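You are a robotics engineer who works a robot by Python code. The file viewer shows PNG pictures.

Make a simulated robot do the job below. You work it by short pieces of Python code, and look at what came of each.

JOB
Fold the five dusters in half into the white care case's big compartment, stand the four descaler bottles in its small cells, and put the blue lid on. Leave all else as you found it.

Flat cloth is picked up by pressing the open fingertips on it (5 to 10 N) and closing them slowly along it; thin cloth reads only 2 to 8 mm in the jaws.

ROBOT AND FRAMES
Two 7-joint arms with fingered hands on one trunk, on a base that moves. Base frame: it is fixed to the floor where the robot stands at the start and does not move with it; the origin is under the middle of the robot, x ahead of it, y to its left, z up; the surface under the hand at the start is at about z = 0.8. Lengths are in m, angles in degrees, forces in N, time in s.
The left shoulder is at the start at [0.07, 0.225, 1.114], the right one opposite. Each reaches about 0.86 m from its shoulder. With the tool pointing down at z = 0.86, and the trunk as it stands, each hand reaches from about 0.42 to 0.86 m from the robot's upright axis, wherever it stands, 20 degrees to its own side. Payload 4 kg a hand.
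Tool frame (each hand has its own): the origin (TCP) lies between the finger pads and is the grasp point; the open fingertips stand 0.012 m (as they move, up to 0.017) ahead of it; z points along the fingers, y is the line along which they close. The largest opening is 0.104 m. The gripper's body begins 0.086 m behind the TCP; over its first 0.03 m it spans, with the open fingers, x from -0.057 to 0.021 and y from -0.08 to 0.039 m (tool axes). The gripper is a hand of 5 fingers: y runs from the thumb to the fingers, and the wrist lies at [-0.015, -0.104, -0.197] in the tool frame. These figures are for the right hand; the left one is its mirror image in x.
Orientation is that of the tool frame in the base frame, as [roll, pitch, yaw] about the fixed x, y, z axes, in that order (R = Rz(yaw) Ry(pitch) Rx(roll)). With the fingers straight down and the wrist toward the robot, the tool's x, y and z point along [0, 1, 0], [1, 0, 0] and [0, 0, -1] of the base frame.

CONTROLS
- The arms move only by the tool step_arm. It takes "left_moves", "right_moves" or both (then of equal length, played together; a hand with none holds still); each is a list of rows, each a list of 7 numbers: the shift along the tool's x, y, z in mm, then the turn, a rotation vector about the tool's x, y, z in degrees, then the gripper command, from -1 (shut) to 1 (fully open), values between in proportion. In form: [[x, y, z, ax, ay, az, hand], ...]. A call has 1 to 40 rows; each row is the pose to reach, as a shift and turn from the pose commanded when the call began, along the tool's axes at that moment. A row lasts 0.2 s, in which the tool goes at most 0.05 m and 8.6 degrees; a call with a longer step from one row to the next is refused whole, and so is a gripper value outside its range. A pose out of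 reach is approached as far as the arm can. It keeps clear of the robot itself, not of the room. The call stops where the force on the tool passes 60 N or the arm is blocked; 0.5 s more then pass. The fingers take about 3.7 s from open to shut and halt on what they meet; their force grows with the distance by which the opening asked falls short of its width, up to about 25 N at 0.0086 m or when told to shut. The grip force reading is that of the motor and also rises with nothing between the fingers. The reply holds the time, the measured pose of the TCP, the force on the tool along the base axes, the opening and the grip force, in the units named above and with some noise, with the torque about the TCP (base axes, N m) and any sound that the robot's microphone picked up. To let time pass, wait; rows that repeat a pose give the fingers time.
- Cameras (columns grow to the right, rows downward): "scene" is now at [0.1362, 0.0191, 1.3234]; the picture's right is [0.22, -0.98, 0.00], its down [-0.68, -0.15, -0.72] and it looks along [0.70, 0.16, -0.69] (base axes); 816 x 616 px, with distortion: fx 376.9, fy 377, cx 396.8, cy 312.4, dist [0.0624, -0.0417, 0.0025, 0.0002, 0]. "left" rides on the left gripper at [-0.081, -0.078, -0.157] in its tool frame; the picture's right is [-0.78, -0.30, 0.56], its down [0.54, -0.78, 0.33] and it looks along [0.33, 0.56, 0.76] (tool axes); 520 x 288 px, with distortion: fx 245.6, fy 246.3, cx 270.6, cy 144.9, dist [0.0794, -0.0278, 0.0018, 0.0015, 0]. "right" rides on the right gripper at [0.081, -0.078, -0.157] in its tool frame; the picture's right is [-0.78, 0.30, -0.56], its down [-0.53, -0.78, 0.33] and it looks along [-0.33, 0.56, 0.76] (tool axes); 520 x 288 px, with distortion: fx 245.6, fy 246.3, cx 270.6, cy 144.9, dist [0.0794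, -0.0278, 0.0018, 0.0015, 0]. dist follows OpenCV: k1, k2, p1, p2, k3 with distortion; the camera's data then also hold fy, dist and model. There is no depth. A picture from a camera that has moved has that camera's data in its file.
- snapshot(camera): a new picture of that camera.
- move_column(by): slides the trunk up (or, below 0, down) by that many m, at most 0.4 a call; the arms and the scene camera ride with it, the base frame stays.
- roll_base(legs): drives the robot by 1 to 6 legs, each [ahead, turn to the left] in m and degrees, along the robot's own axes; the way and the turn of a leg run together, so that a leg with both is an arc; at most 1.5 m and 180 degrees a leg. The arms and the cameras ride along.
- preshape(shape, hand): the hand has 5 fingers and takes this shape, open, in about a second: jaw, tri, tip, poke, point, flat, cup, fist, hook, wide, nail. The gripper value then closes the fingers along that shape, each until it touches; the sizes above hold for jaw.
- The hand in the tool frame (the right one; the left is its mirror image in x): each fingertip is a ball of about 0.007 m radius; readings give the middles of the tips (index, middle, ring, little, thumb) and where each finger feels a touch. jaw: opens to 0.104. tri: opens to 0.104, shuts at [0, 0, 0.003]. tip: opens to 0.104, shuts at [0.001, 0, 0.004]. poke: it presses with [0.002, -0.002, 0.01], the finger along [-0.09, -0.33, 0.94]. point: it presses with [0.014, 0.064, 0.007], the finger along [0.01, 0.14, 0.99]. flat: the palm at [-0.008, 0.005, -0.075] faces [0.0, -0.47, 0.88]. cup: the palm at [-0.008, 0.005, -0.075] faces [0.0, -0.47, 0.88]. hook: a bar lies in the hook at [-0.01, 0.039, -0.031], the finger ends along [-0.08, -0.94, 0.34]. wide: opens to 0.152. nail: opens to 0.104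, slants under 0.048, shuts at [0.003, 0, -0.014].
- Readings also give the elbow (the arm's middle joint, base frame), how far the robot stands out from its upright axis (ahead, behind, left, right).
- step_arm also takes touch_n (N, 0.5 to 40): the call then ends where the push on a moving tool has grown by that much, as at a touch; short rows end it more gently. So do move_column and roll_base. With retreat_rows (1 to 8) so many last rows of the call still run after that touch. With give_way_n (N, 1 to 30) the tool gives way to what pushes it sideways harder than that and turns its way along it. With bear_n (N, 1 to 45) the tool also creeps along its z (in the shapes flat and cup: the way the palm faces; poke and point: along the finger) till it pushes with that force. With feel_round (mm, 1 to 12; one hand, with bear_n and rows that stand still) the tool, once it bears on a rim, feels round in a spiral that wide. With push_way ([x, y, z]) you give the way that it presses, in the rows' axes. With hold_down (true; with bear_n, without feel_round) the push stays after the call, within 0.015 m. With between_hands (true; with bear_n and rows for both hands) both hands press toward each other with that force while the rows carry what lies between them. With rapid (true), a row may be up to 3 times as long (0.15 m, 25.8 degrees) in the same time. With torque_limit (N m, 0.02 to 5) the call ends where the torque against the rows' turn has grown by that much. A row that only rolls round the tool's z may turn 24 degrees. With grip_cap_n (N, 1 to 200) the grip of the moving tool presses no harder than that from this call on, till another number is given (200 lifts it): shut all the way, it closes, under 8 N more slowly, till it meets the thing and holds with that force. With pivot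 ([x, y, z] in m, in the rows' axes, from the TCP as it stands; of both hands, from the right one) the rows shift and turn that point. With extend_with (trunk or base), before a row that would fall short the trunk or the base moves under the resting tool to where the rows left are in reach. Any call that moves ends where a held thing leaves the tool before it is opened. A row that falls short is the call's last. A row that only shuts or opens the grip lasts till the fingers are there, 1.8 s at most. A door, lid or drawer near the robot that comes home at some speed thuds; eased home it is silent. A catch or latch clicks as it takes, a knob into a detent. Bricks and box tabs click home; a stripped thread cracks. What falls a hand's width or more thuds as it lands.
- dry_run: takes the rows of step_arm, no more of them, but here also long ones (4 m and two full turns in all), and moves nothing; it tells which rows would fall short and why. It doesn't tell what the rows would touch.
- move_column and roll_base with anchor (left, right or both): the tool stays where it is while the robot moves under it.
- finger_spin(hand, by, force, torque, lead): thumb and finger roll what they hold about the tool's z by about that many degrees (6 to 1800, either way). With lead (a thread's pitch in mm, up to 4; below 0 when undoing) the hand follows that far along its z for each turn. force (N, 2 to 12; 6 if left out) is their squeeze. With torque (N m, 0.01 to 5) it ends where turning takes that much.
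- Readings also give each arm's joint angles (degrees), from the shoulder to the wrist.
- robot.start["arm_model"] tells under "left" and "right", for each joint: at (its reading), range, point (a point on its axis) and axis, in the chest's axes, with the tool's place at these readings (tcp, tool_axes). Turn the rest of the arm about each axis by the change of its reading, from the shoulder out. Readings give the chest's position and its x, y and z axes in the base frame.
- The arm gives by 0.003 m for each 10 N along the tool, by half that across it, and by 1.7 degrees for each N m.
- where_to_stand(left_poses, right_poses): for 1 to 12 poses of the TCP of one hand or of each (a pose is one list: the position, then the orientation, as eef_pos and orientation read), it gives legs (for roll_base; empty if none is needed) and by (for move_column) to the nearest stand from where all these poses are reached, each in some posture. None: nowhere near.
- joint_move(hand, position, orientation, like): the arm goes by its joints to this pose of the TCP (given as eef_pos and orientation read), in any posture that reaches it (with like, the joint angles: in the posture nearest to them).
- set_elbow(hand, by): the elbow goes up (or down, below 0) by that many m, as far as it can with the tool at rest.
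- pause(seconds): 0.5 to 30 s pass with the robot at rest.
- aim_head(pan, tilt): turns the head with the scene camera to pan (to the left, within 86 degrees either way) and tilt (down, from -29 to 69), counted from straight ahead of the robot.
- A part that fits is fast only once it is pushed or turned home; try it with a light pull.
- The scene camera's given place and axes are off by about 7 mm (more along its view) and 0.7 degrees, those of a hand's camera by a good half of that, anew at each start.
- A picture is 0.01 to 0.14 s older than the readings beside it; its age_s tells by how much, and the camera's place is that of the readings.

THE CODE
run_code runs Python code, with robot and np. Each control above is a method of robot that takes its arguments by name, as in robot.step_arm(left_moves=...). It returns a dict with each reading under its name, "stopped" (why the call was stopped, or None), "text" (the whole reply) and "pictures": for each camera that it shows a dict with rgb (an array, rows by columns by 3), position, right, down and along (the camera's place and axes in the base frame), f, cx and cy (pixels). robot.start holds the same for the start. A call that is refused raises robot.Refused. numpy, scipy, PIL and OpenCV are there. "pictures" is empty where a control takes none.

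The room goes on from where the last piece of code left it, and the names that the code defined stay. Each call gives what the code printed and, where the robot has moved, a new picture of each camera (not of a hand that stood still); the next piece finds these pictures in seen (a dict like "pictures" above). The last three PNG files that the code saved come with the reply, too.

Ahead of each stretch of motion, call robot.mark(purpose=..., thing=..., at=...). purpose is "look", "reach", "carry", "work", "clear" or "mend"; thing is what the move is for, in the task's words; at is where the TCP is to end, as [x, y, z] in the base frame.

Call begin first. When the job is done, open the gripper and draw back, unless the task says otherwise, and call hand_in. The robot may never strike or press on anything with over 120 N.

Request:
begin()

```text
The code runs in /workdir/runs/start0.
t: 0.0
left_eef_pos: [0.5434, 0.313, 1.0496]
left_orientation: [-179.9, 0.0, 90.1]
left_force: [0.0, 0.0, 0.0]
left_moment: [0.0, 0.0, 0.0]
left_grip_width: 0.1036
left_grasp_force: 0.1
left_shape: jaw
left_fingertips: [[-0.0055, 0.0579, 0.0025], [0.0119, 0.0586, 0.0047], [0.0277, 0.0601, 0.0005], [0.0431, 0.057, -0.0186], [0.0, -0.0597, 0.0018]]
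left_joint angles: [71.0, 57.9, -39.6, 108.8, 64.8, -97.3, 36.7]
left_elbow: [0.251, 0.498, 1.067]
right_eef_pos: [0.5625, -0.2364, 0.9609]
right_orientation: [180.0, 0.1, 90.1]
right_force: [0.0, 0.0, 0.0]
right_moment: [0.0, 0.0, 0.0]
right_grip_width: 0.1036
right_grasp_force: 0.0
right_shape: jaw
right_fingertips: [[0.0062, 0.0589, 0.0038], [-0.0113, 0.0588, 0.004], [-0.028, 0.059, 0.0006], [-0.0434, 0.0573, -0.0199], [-0.0003, -0.0588, 0.0023]]
right_joint angles: [56.4, 44.2, -36.9, 112.0, 47.0, -97.7, 41.7]
right_elbow: [0.283, -0.446, 0.991]
trunk travel left (down, up): [-0.609, 0.331]
robot x, y, heading: [-0.0031, 0.0021, 0.0]
stands out: [0.64, 0.27, 0.58, 0.53]
chest position: [0.0002, -0.0, 1.1135]
chest axes: [[1.0, 0.0, -0.0002], [0.0, 1.0, 0.0], [0.0002, 0.0, 1.0]]
head pan, tilt: [12.5, 43.9]
at 0 s; pictures: scene, right, left
```

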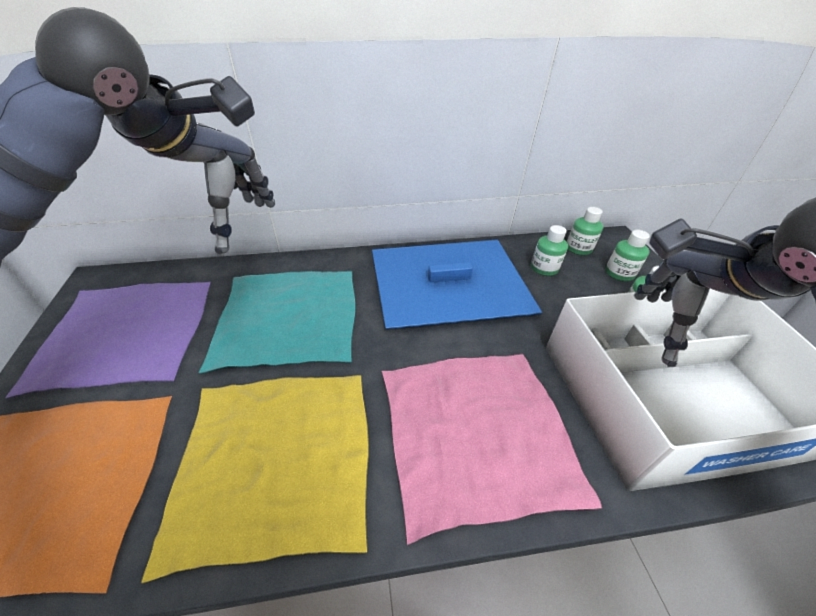

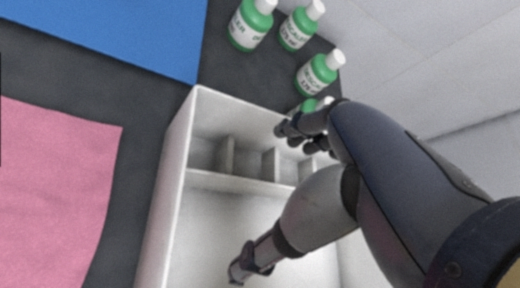

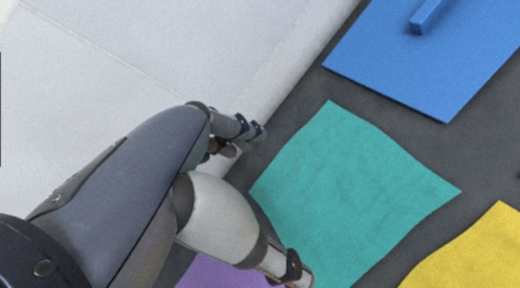

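```python
import numpy as np, cv2, json
from PIL import Image
s=robot.start
print(s.keys())
for k,v in s['pictures'].items():
    print(k,{a:(b if a!='rgb' else b.shape) for a,b in v.items()})
print(s['arm_model'])
print([m for m in dir(robot) if not m.startswith('_')])
Image.fromarray(s['pictures']['scene']['rgb']).resize((1632,1232),Image.LANCZOS).save('a.png')
```

```text
dict_keys(['stopped', 'text', 't', 'left_eef_pos', 'left_orientation', 'left_force', 'left_moment', 'left_grip_width', 'left_grasp_force', 'left_shape', 'left_fingertips', 'left_joint angles', 'left_elbow', 'right_eef_pos', 'right_orientation', 'right_force', 'right_moment', 'right_grip_width', 'right_grasp_force', 'right_shape', 'right_fingertips', 'right_joint angles', 'right_elbow', 'trunk travel left (down, up)', 'robot x, y, heading', 'stands out', 'chest position', 'chest axes', 'head pan, tilt', 'pictures', 'arm_model'])
scene {'position': array([0.1362, 0.0191, 1.3234]), 'right': array([ 0.2171, -0.9761,  0.    ]), 'down': array([-0.6766, -0.1505, -0.7208]), 'along': array([ 0.7036,  0.1565, -0.6932]), 'f': 376.9, 'cx': 396.8, 'cy': 312.4, 'fy': 377.0, 'dist': array([ 0.0624, -0.0417,  0.0025,  0.0002,  0.    ]), 'model': 'radial', 'age_s': 0.115, 'rgb': (616, 816, 3)}
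right {'position': array([ 0.4841, -0.1547,  1.1185]), 'right': array([ 0.2954, -0.7762,  0.557 ]), 'down': array([-0.7775, -0.5341, -0.3321]), 'along': array([ 0.5552, -0.335 , -0.7612]), 'f': 245.6, 'cx': 270.6, 'cy': 144.9, 'fy': 246.3, 'dist': array([ 0.0794, -0.0278,  0.0018,  0.0015,  0.    ]), 'model': 'radial', 'age_s': 0.098, 'rgb': (288, 520, 3)}
left {'position': array([0.4649, 0.2322, 1.2071]), 'right': array([-0.2983, -0.7751, -0.5571]), 'down': array([-0.7766,  0.5363, -0.3306]), 'along': array([ 0.555 ,  0.334 , -0.7618]), 'f': 245.6, 'cx': 270.6, 'cy': 144.9, 'fy': 246.3, 'dist': array([ 0.0794, -0.0278,  0.0018,  0.0015,  0.    ]), 'model': 'radial', 'age_s': 0.116, 'rgb': (288, 520, 3)}
{'left': {'at': [70.96, 57.89, -39.57, 108.75, 64.77, -97.3, 36.74], 'range': [[-66.0, 170.0], [-23.0, 147.0], [-147.0, 147.0], [2.0, 144.0], [-164.0, 164.0], [-115.0, 115.0], [-172.0, 172.0]], 'point': [[0.0698, 0.155, 0.0001], [0.0698, 0.225, 0.0001], [0.1196, 0.3088, -0.0171], [0.2509, 0.4977, -0.0461], [0.3208, 0.4528, 0.0117], [0.4387, 0.3278, 0.1337], [0.4718, 0.3278, 0.0898]], 'axis': [[0.0, -1.0, 0.0], [0.3261, 0.0, 0.9453], [-0.5025, -0.847, 0.1733], [0.4095, -0.4097, -0.8151], [-0.5595, 0.593, -0.5791], [-0.4773, -0.8017, -0.3598], [-0.6011, -0.0008, 0.7992]], 'slides': [False, False, False, False, False, False, False], 'tcp': [0.543, 0.3129, -0.0636], 'tool_axes': [[-0.001, 1.0, 0.0003], [1.0, 0.001, -0.0009], [-0.0009, 0.0003, -1.0]]}, 'right': {'at': [56.41, 44.17, -36.9, 112.02, 47.01, -97.7, 41.69], 'range': [[-66.0, 170.0], [-23.0, 147.0], [-147.0, 147.0], [2.0, 144.0], [-164.0, 164.0], [-115.0, 115.0], [-172.0, 172.0]], 'point': [[0.0698, -0.155, 0.0001], [0.0698, -0.225, 0.0001], [0.129, -0.294, -0.0392], [0.2828, -0.4464, -0.1222], [0.3503, -0.3906, -0.0715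], [0.4577, -0.2513, 0.0448], [0.4908, -0.2513, 0.0009]], 'axis': [[0.0, -1.0, 0.0], [-0.5531, 0.0, -0.8331], [0.5975, -0.6968, -0.3967], [-0.1322, -0.5736, 0.8084], [0.5092, 0.6605, 0.5519], [0.532, -0.7456, 0.4014], [0.6023, -0.0001, -0.7983]], 'slides': [False, False, False, False, False, False, False], 'tcp': [0.5622, -0.2364, -0.1524], 'tool_axes': [[-0.0013, 1.0, -0.0011], [1.0, 0.0013, 0.0006], [0.0006, -0.0011, -1.0]]}}
['Refused', 'start']
at 0 s; pictures: a.png
```

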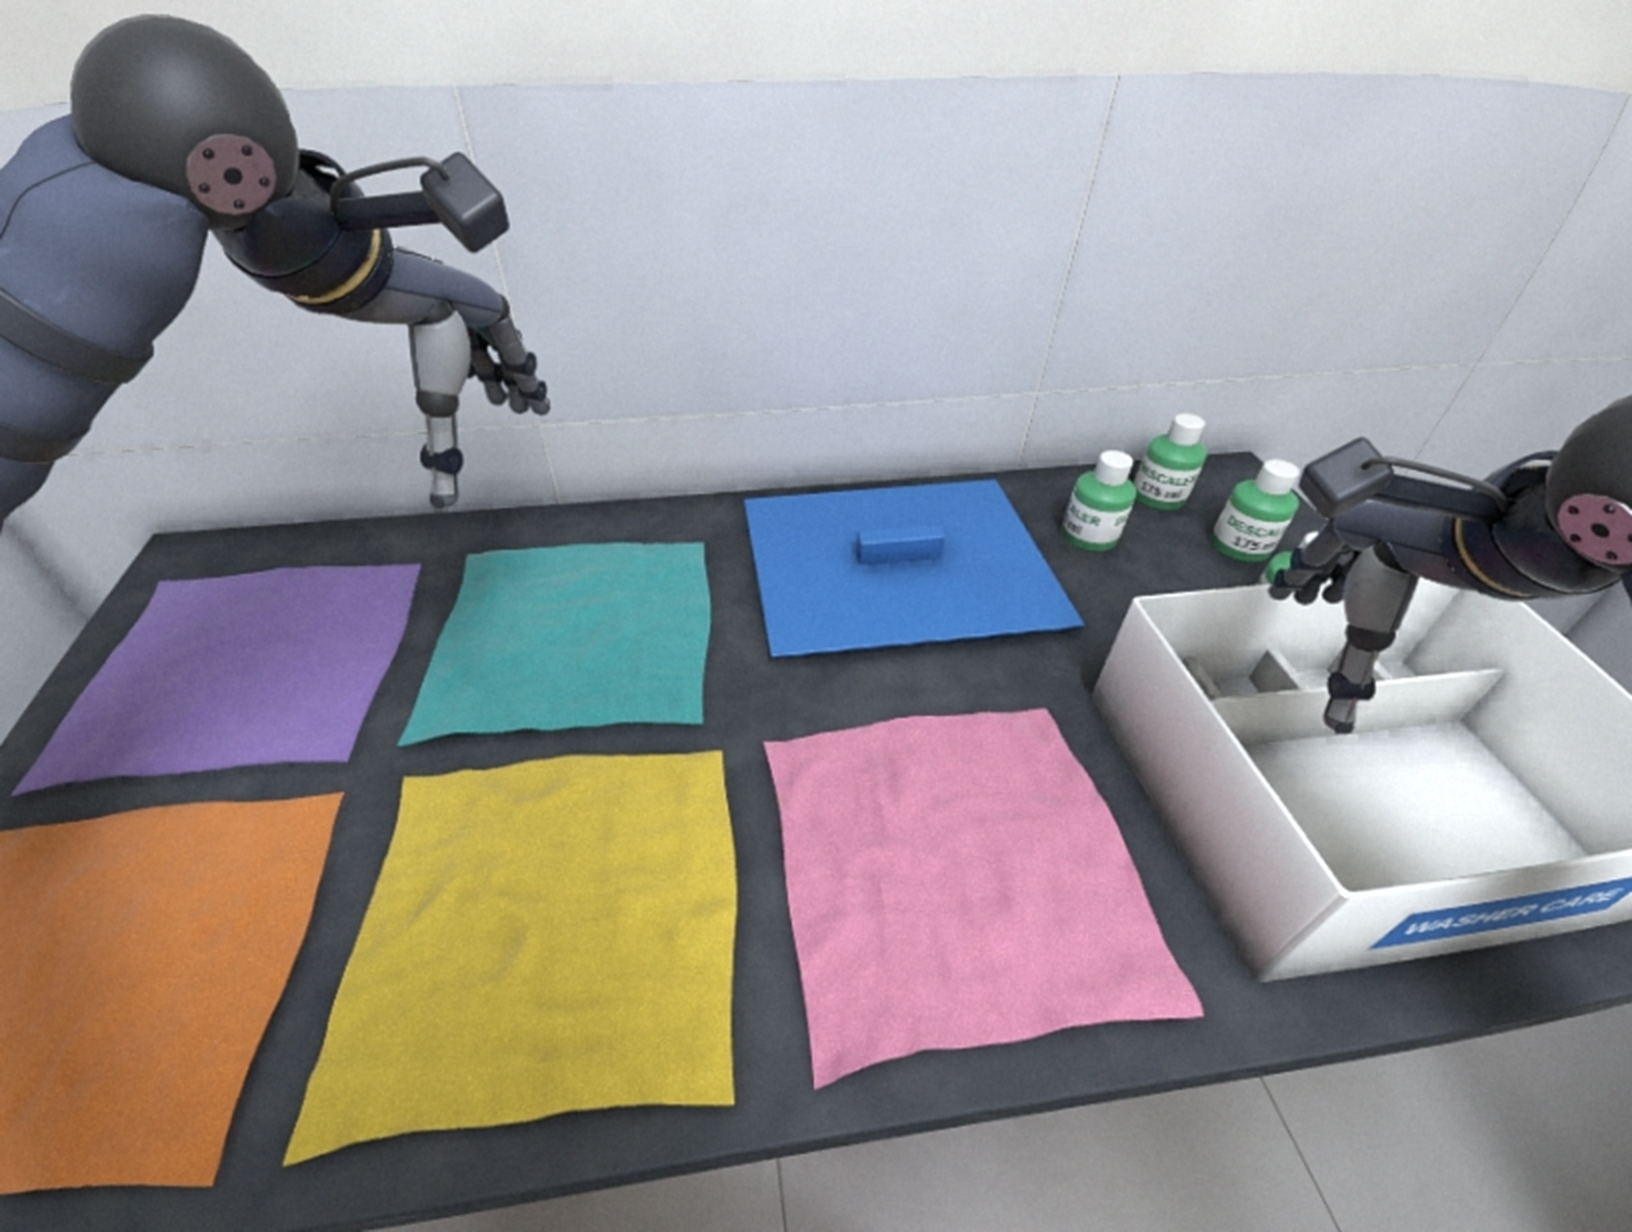

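```python
from scipy.spatial.transform import Rotation as Rot
np.set_printoptions(precision=4,suppress=True,linewidth=160)
def KD(c):
    return np.array([[c['f'],0,c['cx']],[0,c.get('fy',c['f']),c['cy']],[0,0,1.]]),np.array(c['dist'],float)
def RC(c): 
    M=np.array([c['right'],c['down'],c['along']],float).T
    u,_,vt=np.linalg.svd(M); return u@vt
def ray(c,uv):
    K,D=KD(c)
    p=cv2.undistortPointsIter(np.array(uv,float).reshape(-1,1,2),K,D,None,None,(3,100,1e-9)).reshape(-1,2)
    d=np.c_[p,np.ones(len(p))]@RC(c).T
    return d/np.linalg.norm(d,axis=1,keepdims=True)
def bp(c,uv,z):
    d=ray(c,uv); o=np.array(c['position'])
    r=o+d*((z-o[2])/d[:,2])[:,None]
    return r[0] if np.ndim(uv)==1 else r
def proj(c,P):
    K,D=KD(c)
    Q=(np.array(P,float).reshape(-1,3)-c['position'])@RC(c)
    r=cv2.projectPoints(Q,np.zeros(3),np.zeros(3),K,D)[0].reshape(-1,2)
    return r[0] if np.ndim(P)==1 else r
def tri(*obs):
    A=np.zeros((3,3));b=np.zeros(3)
    for c,uv in obs:
        d=ray(c,uv)[0];M=np.eye(3)-np.outer(d,d);A+=M;b+=M@c['position']
    p=np.linalg.solve(A,b)
    return p,[float(np.round(np.linalg.norm(np.cross(p-c['position'],ray(c,uv)[0])),4)) for c,uv in obs]
def crop(c,box,k,name):
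    im=Image.fromarray(c['rgb']).crop(box); im=im.resize((im.width*k,im.height*k),Image.BICUBIC); im.save(name)
def ortho(c,z,x0,x1,y0,y1,res=0.001,name=None,grid=0.05):
    xs=np.arange(x1,x0,-res);ys=np.arange(y1,y0,-res)
    X,Y=np.meshgrid(xs,ys,indexing='ij')
    P=np.c_[X.ravel(),Y.ravel(),np.full(X.size,z)]
    Q=(P-c['position'])@RC(c)
    xn=Q[:,0]/Q[:,2];yn=Q[:,1]/Q[:,2];r2=xn*xn+yn*yn
    k1,k2,p1,p2,k3=c['dist'];f=1+k1*r2+k2*r2*r2
    u=c['f']*(xn*f+2*p1*xn*yn+p2*(r2+2*xn*xn))+c['cx'];v=c['fy']*(yn*f+p1*(r2+2*yn*yn)+2*p2*xn*yn)+c['cy']
    bad=(Q[:,2]<0.01)|(r2>2.3);u[bad]=-10
    im=cv2.remap(c['rgb'],u.reshape(X.shape).astype(np.float32),v.reshape(X.shape).astype(np.float32),cv2.INTER_CUBIC)
    if name:
        o=im.copy()
        g=o.copy()
        for x in np.arange(np.ceil(x0/grid)*grid,x1,grid):
            r=int(round((x1-x)/res));cv2.line(g,(0,r),(o.shape[1],r),(255,255,255),1)
        for y in np.arange(np.ceil(y0/grid)*grid,y1,grid):
            r=int(round((y1-y)/res));cv2.line(g,(r,0),(r,o.shape[0]),(255,255,255),1)
        o=cv2.addWeighted(o,0.75,g,0.25,0)
        for x in np.arange(np.ceil(x0/grid)*grid,x1,grid):
            r=int(round((x1-x)/res));cv2.putText(o,'%.2f'%x,(2,r-2),0,0.4,(255,40,40),1)
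        for y in np.arange(np.ceil(y0/grid)*grid,y1,grid):
            r=int(round((y1-y)/res));cv2.putText(o,'%.2f'%y,(r+2,12),0,0.4,(255,40,40),1)
        Image.fromarray(o).save(name)
    return im
S0=s['pictures']['scene'];L0=s['pictures']['left'];R0=s['pictures']['right']
print('teal far right',tri((S0,(352,271.5)),(L0,(329,99.5))))
print('teal near right',tri((S0,(351.5,361.5)),(L0,(462,191))))
print('lid near left',tri((S0,(386,328)),(L0,(447,122))))
print('lid far left',tri((S0,(372.5,249.5)),(L0,(322,66))))
print('yellow far right',tri((S0,(361,375.5)),(L0,(499,200))))
print('pink far right',tri((S0,(523,354.5)),(R0,(123,127))))
print('case far left top',tri((S0,(568,299)),(R0,(196,85))))
ortho(S0,0.8,0.2,1.05,-0.65,0.85,0.001,'a.png')
crop(R0,(0,0,520,288),3,'b.png');crop(L0,(0,0,520,288),3,'c.png')
```

```text
teal far right (array([0.7601, 0.2579, 0.8136]), [0.0011, 0.0011])
teal near right (array([0.5263, 0.1851, 0.8049]), [0.002, 0.002])
lid near left (array([0.6116, 0.1442, 0.8116]), [0.0017, 0.0017])
lid far left (array([0.834 , 0.2329, 0.8236]), [0.0016, 0.0016])
yellow far right (array([0.5025, 0.161 , 0.8027]), [0.0018, 0.0018])
pink far right (array([ 0.6165, -0.1066,  0.7946]), [0.0007, 0.0007])
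case far left top (array([ 0.6377, -0.1486,  0.9184]), [0.0006, 0.0006])
at 0 s; pictures: a.png, b.png, c.png
```

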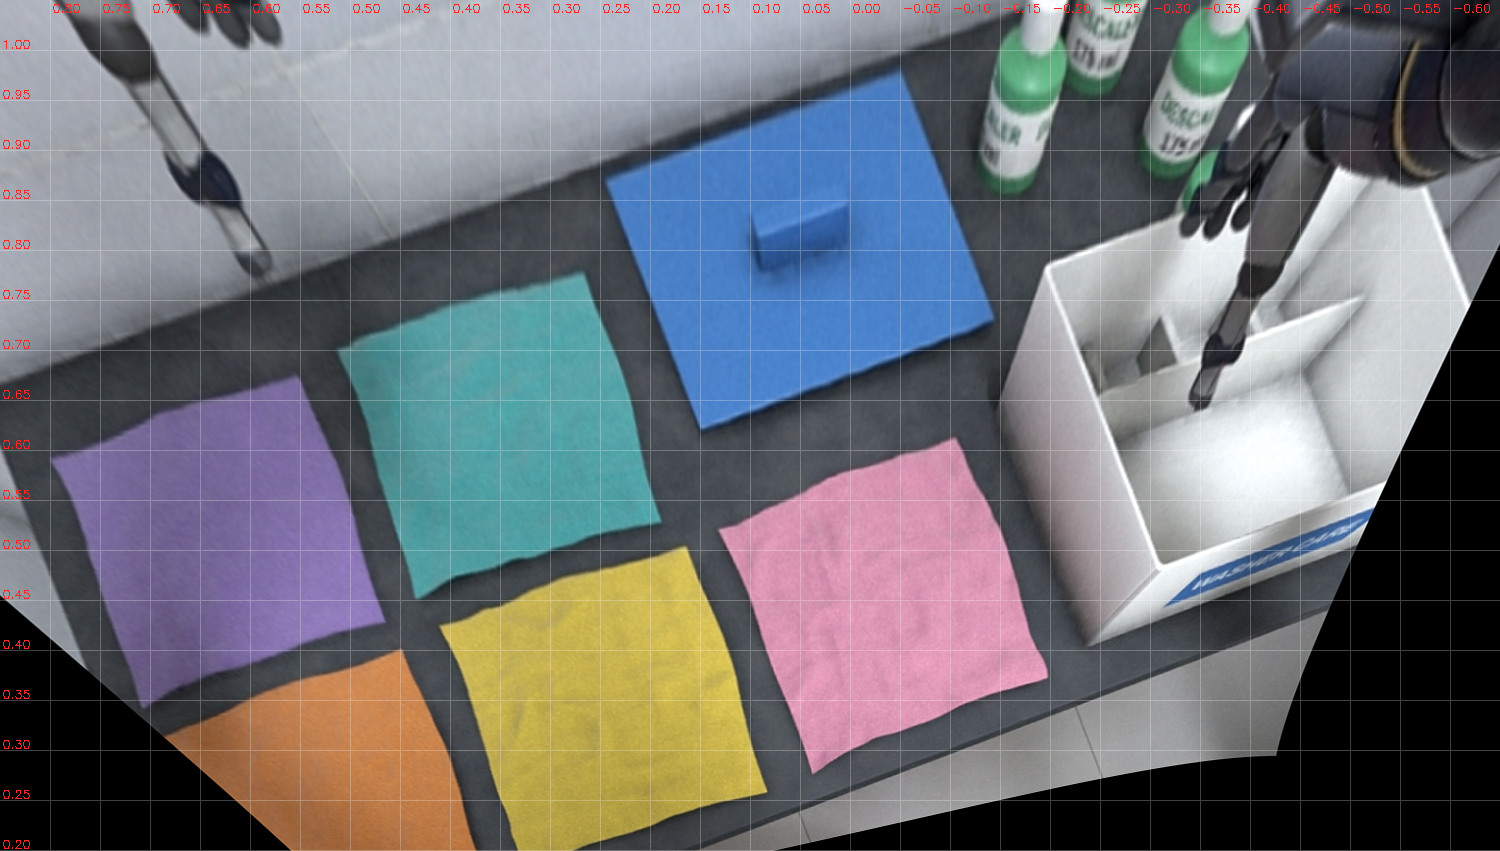

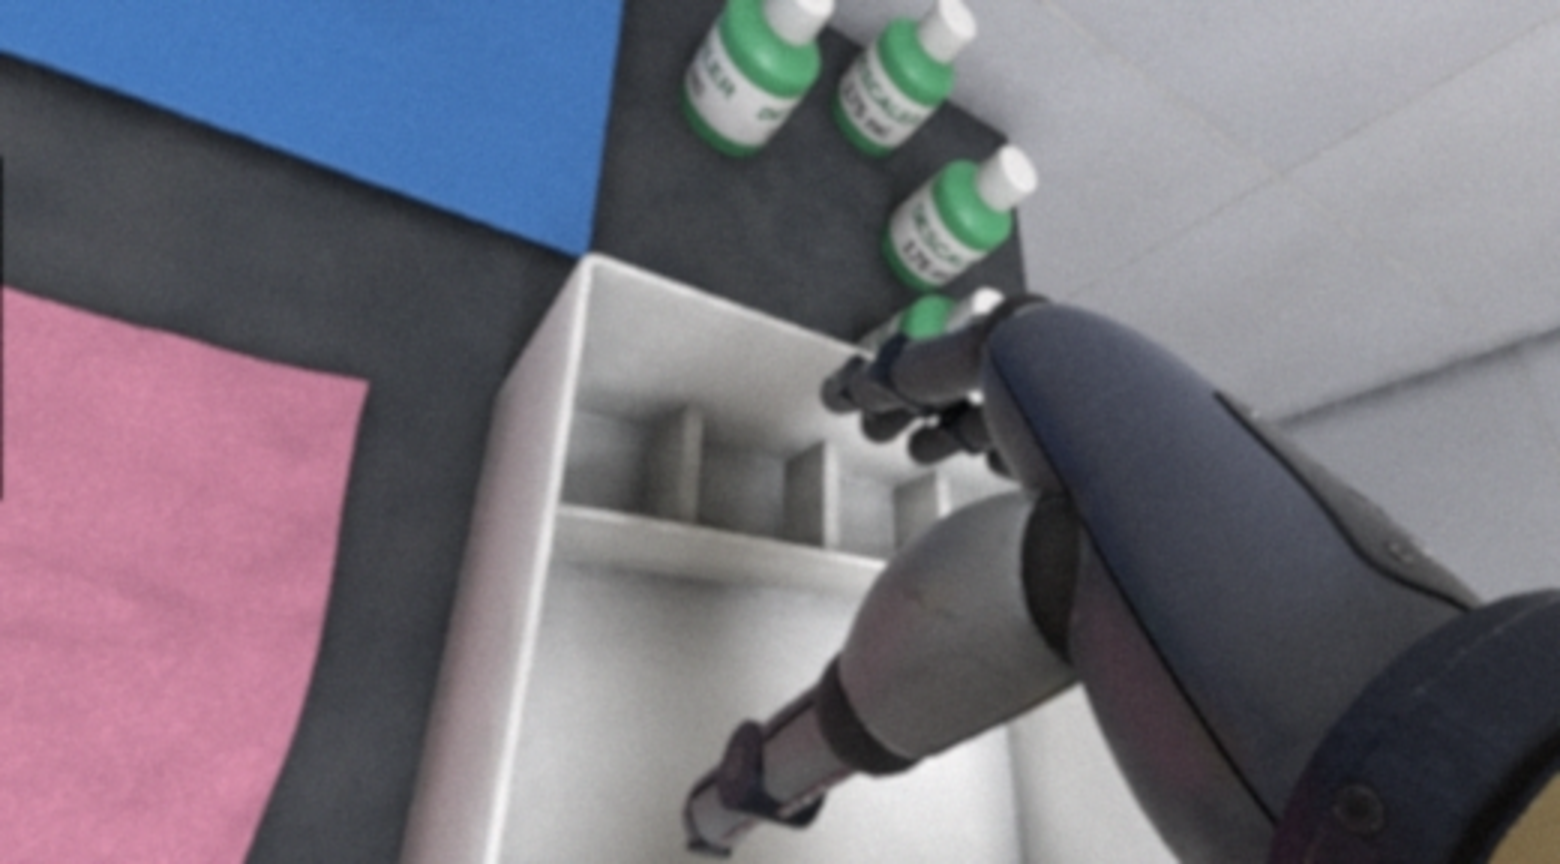

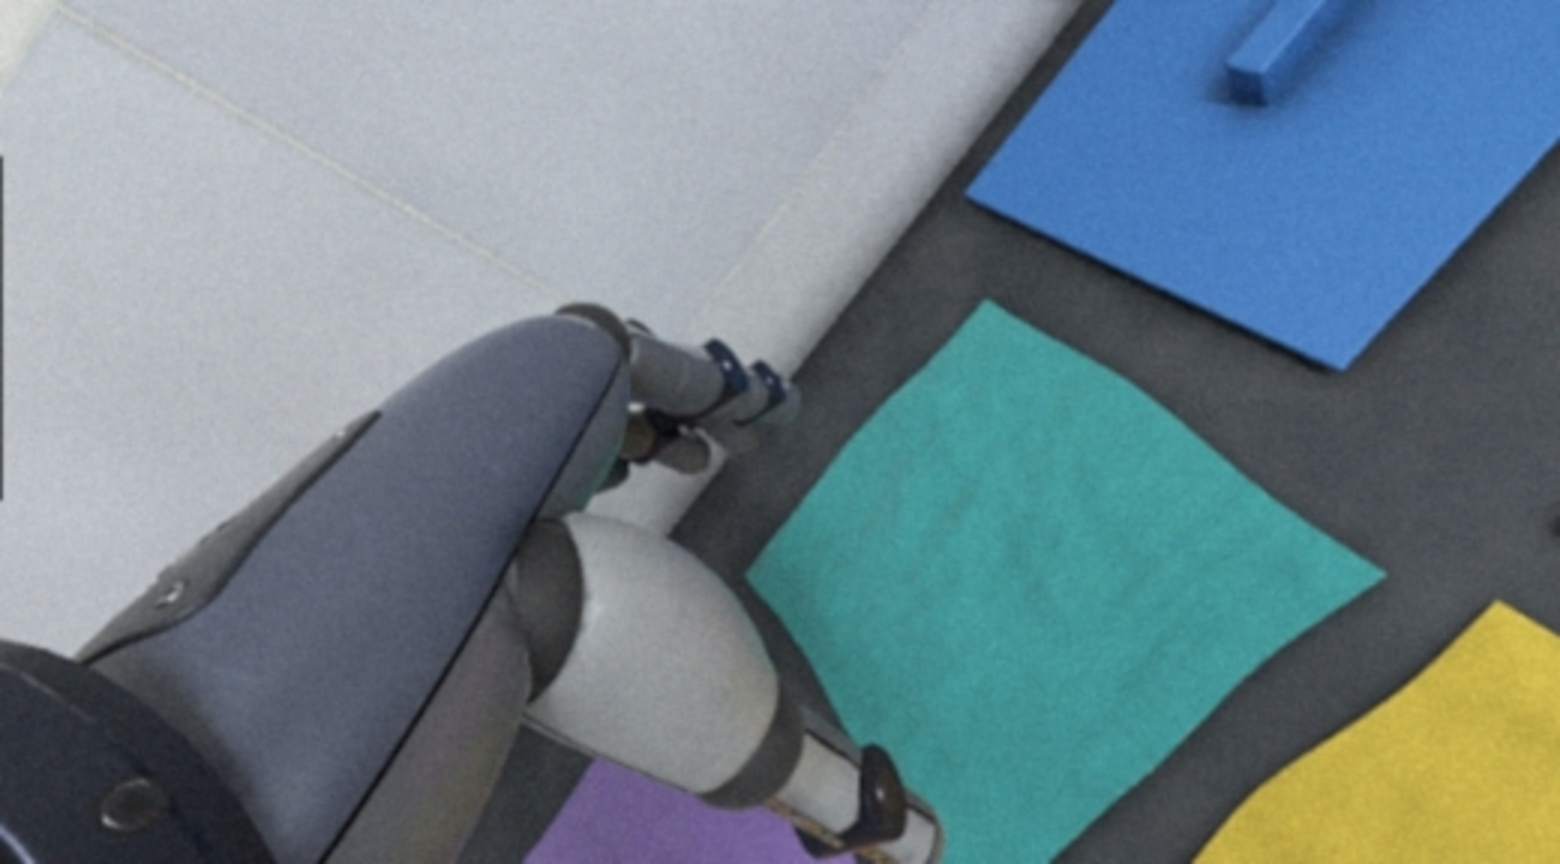

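```python
robot.mark(purpose="look",thing="white care case and table edge",at=[0.5625,-0.2364,0.9609])
r=robot.aim_head(pan=-22,tilt=62)
print(r['text'])
S1=r['pictures'].get('scene') or robot.snapshot(camera='scene')['pictures']['scene']
crop(S1,(0,0,816,616),2,'a.png')
```

```text
t: 1.4
left_eef_pos: [0.5434, 0.313, 1.0496]
left_orientation: [-179.9, 0.0, 90.1]
left_force: [0.0, -0.1, -0.1]
left_moment: [0.01, -0.01, 0.01]
left_grip_width: 0.1036
left_grasp_force: 0.0
left_shape: jaw
left_fingertips: [[-0.0055, 0.0579, 0.0025], [0.0119, 0.0586, 0.0047], [0.0277, 0.0601, 0.0005], [0.0431, 0.057, -0.0186], [0.0, -0.0597, 0.0018]]
left_joint angles: [71.0, 57.9, -39.6, 108.8, 64.8, -97.3, 36.7]
left_elbow: [0.251, 0.498, 1.067]
right_eef_pos: [0.5625, -0.2363, 0.9609]
right_orientation: [180.0, 0.1, 90.1]
right_force: [-0.1, 0.0, 0.0]
right_moment: [-0.01, -0.01, 0.0]
right_grip_width: 0.1036
right_grasp_force: 0.1
right_shape: jaw
right_fingertips: [[0.0062, 0.0589, 0.0038], [-0.0113, 0.0588, 0.004], [-0.028, 0.059, 0.0006], [-0.0434, 0.0573, -0.0199], [-0.0003, -0.0588, 0.0023]]
right_joint angles: [56.4, 44.2, -36.9, 112.0, 47.0, -97.7, 41.7]
right_elbow: [0.283, -0.446, 0.991]
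trunk travel left (down, up): [-0.609, 0.331]
robot x, y, heading: [-0.0031, 0.0021, 0.0]
stands out: [0.64, 0.27, 0.58, 0.53]
chest position: [0.0002, -0.0, 1.1135]
chest axes: [[1.0, 0.0, -0.0002], [0.0, 1.0, 0.0], [0.0002, 0.0, 1.0]]
head pan, tilt: [-22.1, 62.1]
at 1 s; pictures: scene, a.png
```

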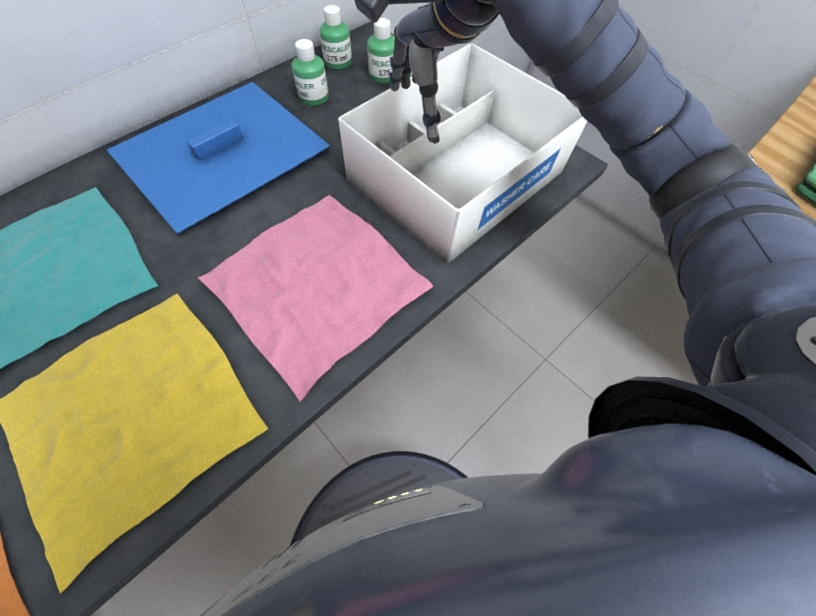

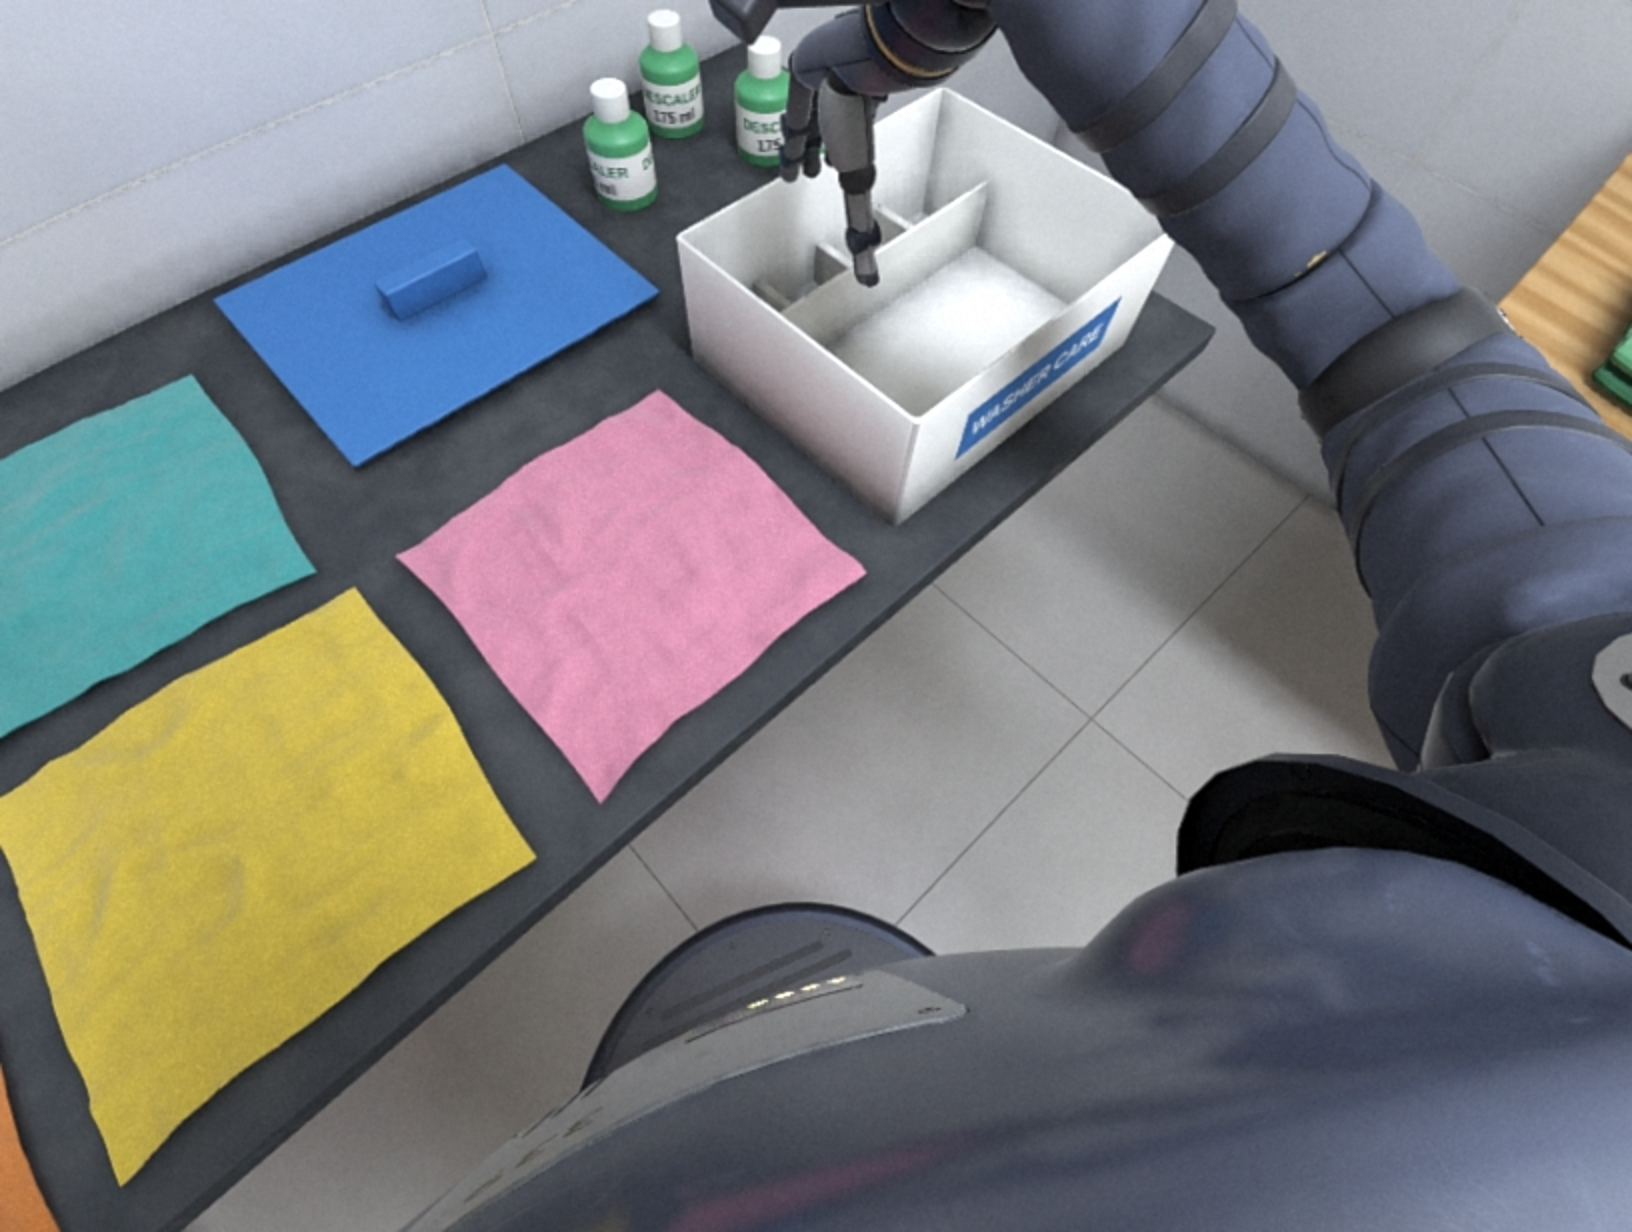

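```python
print('case top',bp(S1,[(339,118.5),(458.5,210.5),(587,120),(472,44)],0.918))
print('case bottom',bp(S1,[(448,261.5),(346.5,178)],0.80))
print('table edge',bp(S1,[(607,163.5),(75,611),(300,425),(578,146)],0.80))
print('wood',bp(S1,[(750,151),(814,78),(814,219)],0.80),bp(S1,[(750,151),(814,78),(814,219)],0.7))
print('pink',bp(S1,[(198,278),(329.5,195),(433.5,286),(300.5,401.5)],0.803))
print('pink S0',bp(S0,[(382,371),(523,354.5),(602,508.5),(407.5,544.5)],0.803))
print('wall/floor',bp(S1,[(578,198),(655,248)],0.0))
r=robot.aim_head(pan=-80,tilt=40)
S2=r['pictures'].get('scene') or robot.snapshot(camera='scene')['pictures']['scene']
```

```text
case top [[ 0.6482 -0.1462  0.918 ]
 [ 0.411  -0.2347  0.918 ]
 [ 0.4997 -0.496   0.918 ]
 [ 0.7525 -0.4297  0.918 ]]
case bottom [[ 0.4128 -0.236   0.8   ]
 [ 0.6507 -0.1443  0.8   ]]
table edge [[ 0.5015 -0.6031  0.8   ]
 [ 0.1585  0.3192  0.8   ]
 [ 0.2535  0.0514  0.8   ]
 [ 0.5621 -0.5817  0.8   ]]
wood [[ 0.4288 -0.8753  0.8   ]
 [ 0.5651 -1.2386  0.8   ]
 [ 0.2597 -0.8516  0.8   ]] [[ 0.4922 -1.0457  0.7   ]
 [ 0.6558 -1.482   0.7   ]
 [ 0.2891 -1.0173  0.7   ]]
pink [[ 0.5276  0.137   0.803 ]
 [ 0.6192 -0.1023  0.803 ]
 [ 0.3779 -0.1941  0.803 ]
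 [ 0.2815  0.0426  0.803 ]]
pink S0 [[ 0.5178  0.1299  0.803 ]
 [ 0.6082 -0.1051  0.803 ]
 [ 0.3704 -0.1965  0.803 ]
 [ 0.2756  0.037   0.803 ]]
wall/floor [[ 0.9887 -1.2744 -0.    ]
 [ 0.6285 -1.4043  0.    ]]
at 3 s; pictures: scene
```

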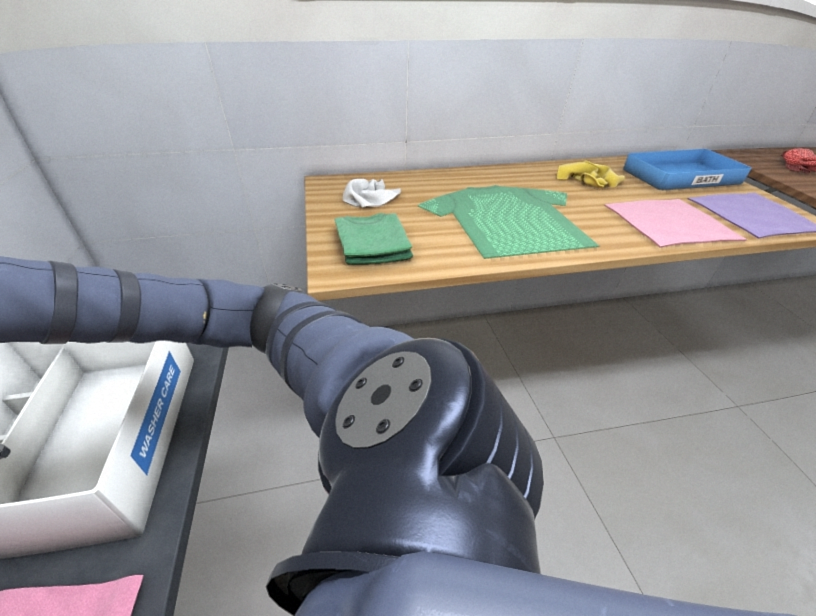

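```python
print('wood edge',bp(S2,[(310,290),(560,264),(810,236),(305,176)],0.8))
TH=np.radians(20.0)
U=np.array([np.cos(TH),np.sin(TH),0]);V=np.array([-np.sin(TH),np.cos(TH),0]);Z=np.array([0,0,1.])
RT=np.array([U,V,Z]).T
def T2B(p): return np.array(p,float)@RT.T
def B2T(p): return np.array(p,float)@RT
print('wood',B2T(bp(S2,[(310,290),(560,264),(810,236),(305,176)],0.8)))
print('case',B2T(bp(S1,[(339,118.5),(458.5,210.5),(587,120),(472,44)],0.918)))
print('table',B2T(bp(S1,[(607,163.5),(75,611),(300,425),(578,146)],0.80)))
AM=s['arm_model']
def rotm(a,t):
    K=np.array([[0,-a[2],a[1]],[a[2],0,-a[0]],[-a[1],a[0],0]])
    return np.eye(3)+np.sin(t)*K+(1-np.cos(t))*K@K
class Arm:
    def __init__(s,m):
        s.q0=np.radians(m['at']);s.rng=np.radians(m['range']);s.P=np.array(m['point']);s.A=np.array(m['axis']);s.A/=np.linalg.norm(s.A,axis=1,keepdims=True)
        s.tcp=np.array(m['tcp']);M=np.array(m['tool_axes']).T;u,_,vt=np.linalg.svd(M);s.R=u@vt
    def fk(s,q):
        R=np.eye(3);t=np.zeros(3);Ps=[];As=[]
        for i in range(7):
            p=R@s.P[i]+t;a=R@s.A[i];Ps.append(p);As.append(a)
            Ri=rotm(a,q[i]-s.q0[i]);R=Ri@R;t=Ri@(t-p)+p
        return R@s.tcp+t,R@s.R,np.array(Ps),np.array(As)
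    def ik(s,p,R,q=None,it=80,mar=np.radians(4)):
        q=s.q0.copy() if q is None else np.array(q)
        mid=s.rng.mean(1);half=(s.rng[:,1]-s.rng[:,0])/2
        for k in range(it):
            pc,Rc,Ps,As=s.fk(q)
            e=np.r_[p-pc,0.3*Rot.from_matrix(R@Rc.T).as_rotvec()]
            J=np.r_[np.cross(As,pc-Ps).T,0.3*As.T]
            x=(q-mid)/half
            w=np.ones(7)
            for rep in range(2):
                Jw=J*w
                Ji=Jw.T@np.linalg.inv(Jw@Jw.T+2e-4*np.eye(6))
                dq=w*(Ji@e)
                if k<it-15: dq+=w*((np.eye(7)-Ji@Jw)@(-0.3*x**7))
                hit=((q+dq>s.rng[:,1]-mar)&(dq>0))|((q+dq<s.rng[:,0]+mar)&(dq<0))
                if not hit.any():break
                w=np.where(hit,0.05,w)
            m=np.abs(dq).max()
            if m>0.3:dq*=0.3/m
            q=np.clip(q+dq,s.rng[:,0]+mar,s.rng[:,1]-mar)
            if m<2e-4:break
        pc,Rc,Ps,As=s.fk(q)
        return q,np.linalg.norm(p-pc),np.degrees(np.linalg.norm(Rot.from_matrix(R@Rc.T).as_rotvec())),Ps
ARM={h:Arm(AM[h]) for h in('left','right')}
RD=np.array([[0,1,0],[1,0,0],[0,0,-1.]]).T
def Rz(d): return Rot.from_euler('z',d,degrees=True).as_matrix()
def Ry(d): return Rot.from_euler('y',d,degrees=True).as_matrix()
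def Rx(d): return Rot.from_euler('x',d,degrees=True).as_matrix()
# reach map for left hand, in chest frame
for cz in (1.11,1.25):
  for yaw in (-60,-30,0,30,60):
    print('chest',cz,'yaw',yaw)
    for x in np.arange(0.85,0.24,-0.1):
        row=''
        for y in np.arange(0.6,-0.41,-0.1):
            q,e,a,Ps=ARM['left'].ik(np.array([x,y,0.81-cz]),Rz(yaw)@RD,it=50)
            row+=' #' if e<0.002 and a<1 else ' .'
        print('%.2f'%x,row)
```

```text
wood edge [[ 0.389  -0.7539  0.8   ]
 [-0.2005 -0.9699  0.8   ]
 [-0.9189 -1.2483  0.8   ]
 [ 0.6546 -1.436   0.8   ]]
wood [[ 0.1077 -0.8415  0.8   ]
 [-0.5202 -0.8429  0.8   ]
 [-1.2904 -0.8587  0.8   ]
 [ 0.124  -1.5733  0.8   ]]
case [[ 0.5591 -0.3591  0.918 ]
 [ 0.306  -0.3611  0.918 ]
 [ 0.2999 -0.637   0.918 ]
 [ 0.5602 -0.6611  0.918 ]]
table [[ 0.265  -0.7382  0.8   ]
 [ 0.2581  0.2458  0.8   ]
 [ 0.2557 -0.0384  0.8   ]
 [ 0.3292 -0.7388  0.8   ]]
chest 1.11 yaw -60
0.85  . . . . . . . . . . .
0.75  . . . . . . . . . . .
0.65  . . # # # # # # . . .
0.55  . # # # # # # # # . .
0.45  # # # # # # # # # # .
0.35  # # # # # # # # # # .
0.25  # # # . . . . # # . .
chest 1.11 yaw -30
0.85  . . . . . . . . . . .
0.75  . . . # # # # . . . .
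0.65  . # # # # # # # # . .
0.55  # # # # # # # # # . .
0.45  # # # # # # # # # . .
0.35  # # # # . . # # # . .
0.25  # # # . . . . # # . .
chest 1.11 yaw 0
0.85  . . . . . . . . . . .
0.75  . . # # # # # . . . .
0.65  # # # # # # # # . . .
0.55  # # # # # # # # # . .
0.45  # # # # # # # # # . .
0.35  # # # . . . # # # . .
0.25  # # . . . . . # . . .
chest 1.11 yaw 30
0.85  . . . . . . . . . . .
0.75  . # # # # # . . . . .
0.65  # # # # # # # # . . .
0.55  # # # # # # # # . . .
0.45  # # # # # # # # . . .
0.35  # # . . . # # # . . .
0.25  # # . . . . . . . . .
chest 1.11 yaw 60
0.85  . . . . . . . . . . .
0.75  . . # # # . . . . . .
0.65  # # # # # # # . . . .
0.55  # # # # # # # # . . .
0.45  # # # # # # # # . . .
0.35  # # # . # . . . . . .
0.25  # . . . . . . . . . .
chest 1.25 yaw -60
0.85  . . . . . . . . . . .
0.75  . . . . . . . . . . .
0.65  . . . # # # # # . . .
0.55  . # # # # # # # # . .
0.45  # # # # # # # # # . .
0.35  # # # # # # # # # # .
0.25  # # # # # # # # # # .
chest 1.25 yaw -30
0.85  . . . . . . . . . . .
0.75  . . . . . . . . . . .
0.65  . . # # # # # # . . .
0.55  # # # # # # # # # . .
0.45  # # # # # # # # # . .
0.35  . # # # # # # # # . .
0.25  # # # # # # # # # . .
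chest 1.25 yaw 0
0.85  . . . . . . . . . . .
0.75  . . . # # # . . . . .
0.65  . # # # # # # # . . .
0.55  # # # # # # # # . . .
0.45  # # # # # # # # # . .
0.35  # # # # # # # # # . .
0.25  # # # # . # # # # . .
chest 1.25 yaw 30
0.85  . . . . . . . . . . .
0.75  . . . # # . . . . . .
0.65  # # # # # # # . . . .
0.55  # # # # # # # # . . .
0.45  # # # # # # # # . . .
0.35  # # # # # # # # . . .
0.25  # # # # # # # # . . .
chest 1.25 yaw 60
0.85  . . . . . . . . . . .
0.75  . . . . . . . . . . .
0.65  # # # # # # . . . . .
0.55  # # # # # # # . . . .
0.45  # # # # # # # # . . .
0.35  # # # # # # # # . . .
0.25  # # # # . . . . . . .
at 3 s; pictures: none, as the robot has not moved
```

```python
def zooms(items,name,k=8,hw=14,cols=6):
    tiles=[]
    for lab,c,uv in items:
        u,v=uv
        M=np.array([[1/k,0,u-hw],[0,1/k,v-hw]])
        t=cv2.warpAffine(c['rgb'],M,(2*hw*k,2*hw*k),flags=cv2.INTER_CUBIC|cv2.WARP_INVERSE_MAP)
        m=hw*k
        for a,b in(((m-5*k,m),(m-k,m)),((m+k,m),(m+5*k,m)),((m,m-5*k),(m,m-k)),((m,m+k),(m,m+5*k))): cv2.line(t,a,b,(255,0,0),1)
        cv2.putText(t,'%s %.1f,%.1f'%(lab,u,v),(2,12),0,0.42,(255,255,0),1);cv2.rectangle(t,(0,0),(2*m-1,2*m-1),(0,0,0),1)
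        tiles.append(t)
    while len(tiles)%cols: tiles.append(np.zeros_like(tiles[0]))
    Image.fromarray(np.vstack([np.hstack(tiles[i:i+cols]) for i in range(0,len(tiles),cols)])).save(name)
CAM={'S0':S0,'S1':S1,'S2':S2,'L0':L0,'R0':R0}
OBS={
'pinkFL':{'S0':(381.5,370.7),'S1':(197.7,277.5)},
'pinkFR':{'S0':(523,354),'S1':(329.5,194.5),'R0':(123,126.5)},
'pinkNR':{'S0':(602,508.3),'S1':(433.3,285.7),'S2':(143,574.5)},
'pinkNL':{'S0':(407.2,544.3),'S1':(300,401.3)},
'yelFR':{'S0':(360.7,375),'S1':(177.7,293.3),'L0':(499,199.5)},
'yelNR':{'S0':(367,552.3),'S1':(268,428.7)},
'yelNL':{'S0':(141,582.7),'S1':(60,593.7)},
'tealFR':{'S0':(351.7,271),'S1':(96,187),'L0':(328.7,99)},
'tealNR':{'S0':(351.2,361.3),'S1':(157.7,286),'L0':(462,191)},
'lidNL':{'S0':(385.5,327.5),'S1':(177.5,231.3),'L0':(447,122)},
'lidFL':{'S0':(372,249.3),'S1':(107,149.7),'L0':(322,64.5)},
'lidFR':{'S0':(498,240),'S1':(252,81.7)},
'lidNR':{'S0':(541,312.3),'S1':(329,145.5)},
'caseFL':{'S0':(567.5,298.5),'S1':(338.3,118.3),'R0':(195,84)},
'caseNLb':{'S0':(630.5,490),'S1':(448,261.3),'S2':(143.5,533)},
'labBL':{'S0':(684,474),'S1':(477.5,229.5),'S2':(146,476)},
'labTL':{'S0':(704,457),'S1':(485,206),'S2':(129,455)},
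}
def pose(r,h): return np.array(r[h+'_eef_pos']),Rot.from_euler('xyz',r[h+'_orientation'],degrees=True).as_matrix()
def tips(r,h):
    p,R=pose(r,h);return p+np.array(r[h+'_fingertips'])@R.T
it=[(n+' '+c,CAM[c],uv) for n,o in OBS.items() for c,uv in o.items()]
zooms(it[:24],'a.png');zooms(it[24:],'b.png')
it=[]
for c,h in(('S0','left'),('S0','right'),('S1','right'),('L0','left'),('R0','right')):
    for i in (4,0): it.append((c+h+str(i),CAM[c],proj(CAM[c],tips(s,h)[i])))
zooms(it,'c.png',k=6,hw=22,cols=5)
```

```text
at 3 s; pictures: a.png, b.png, c.png
```

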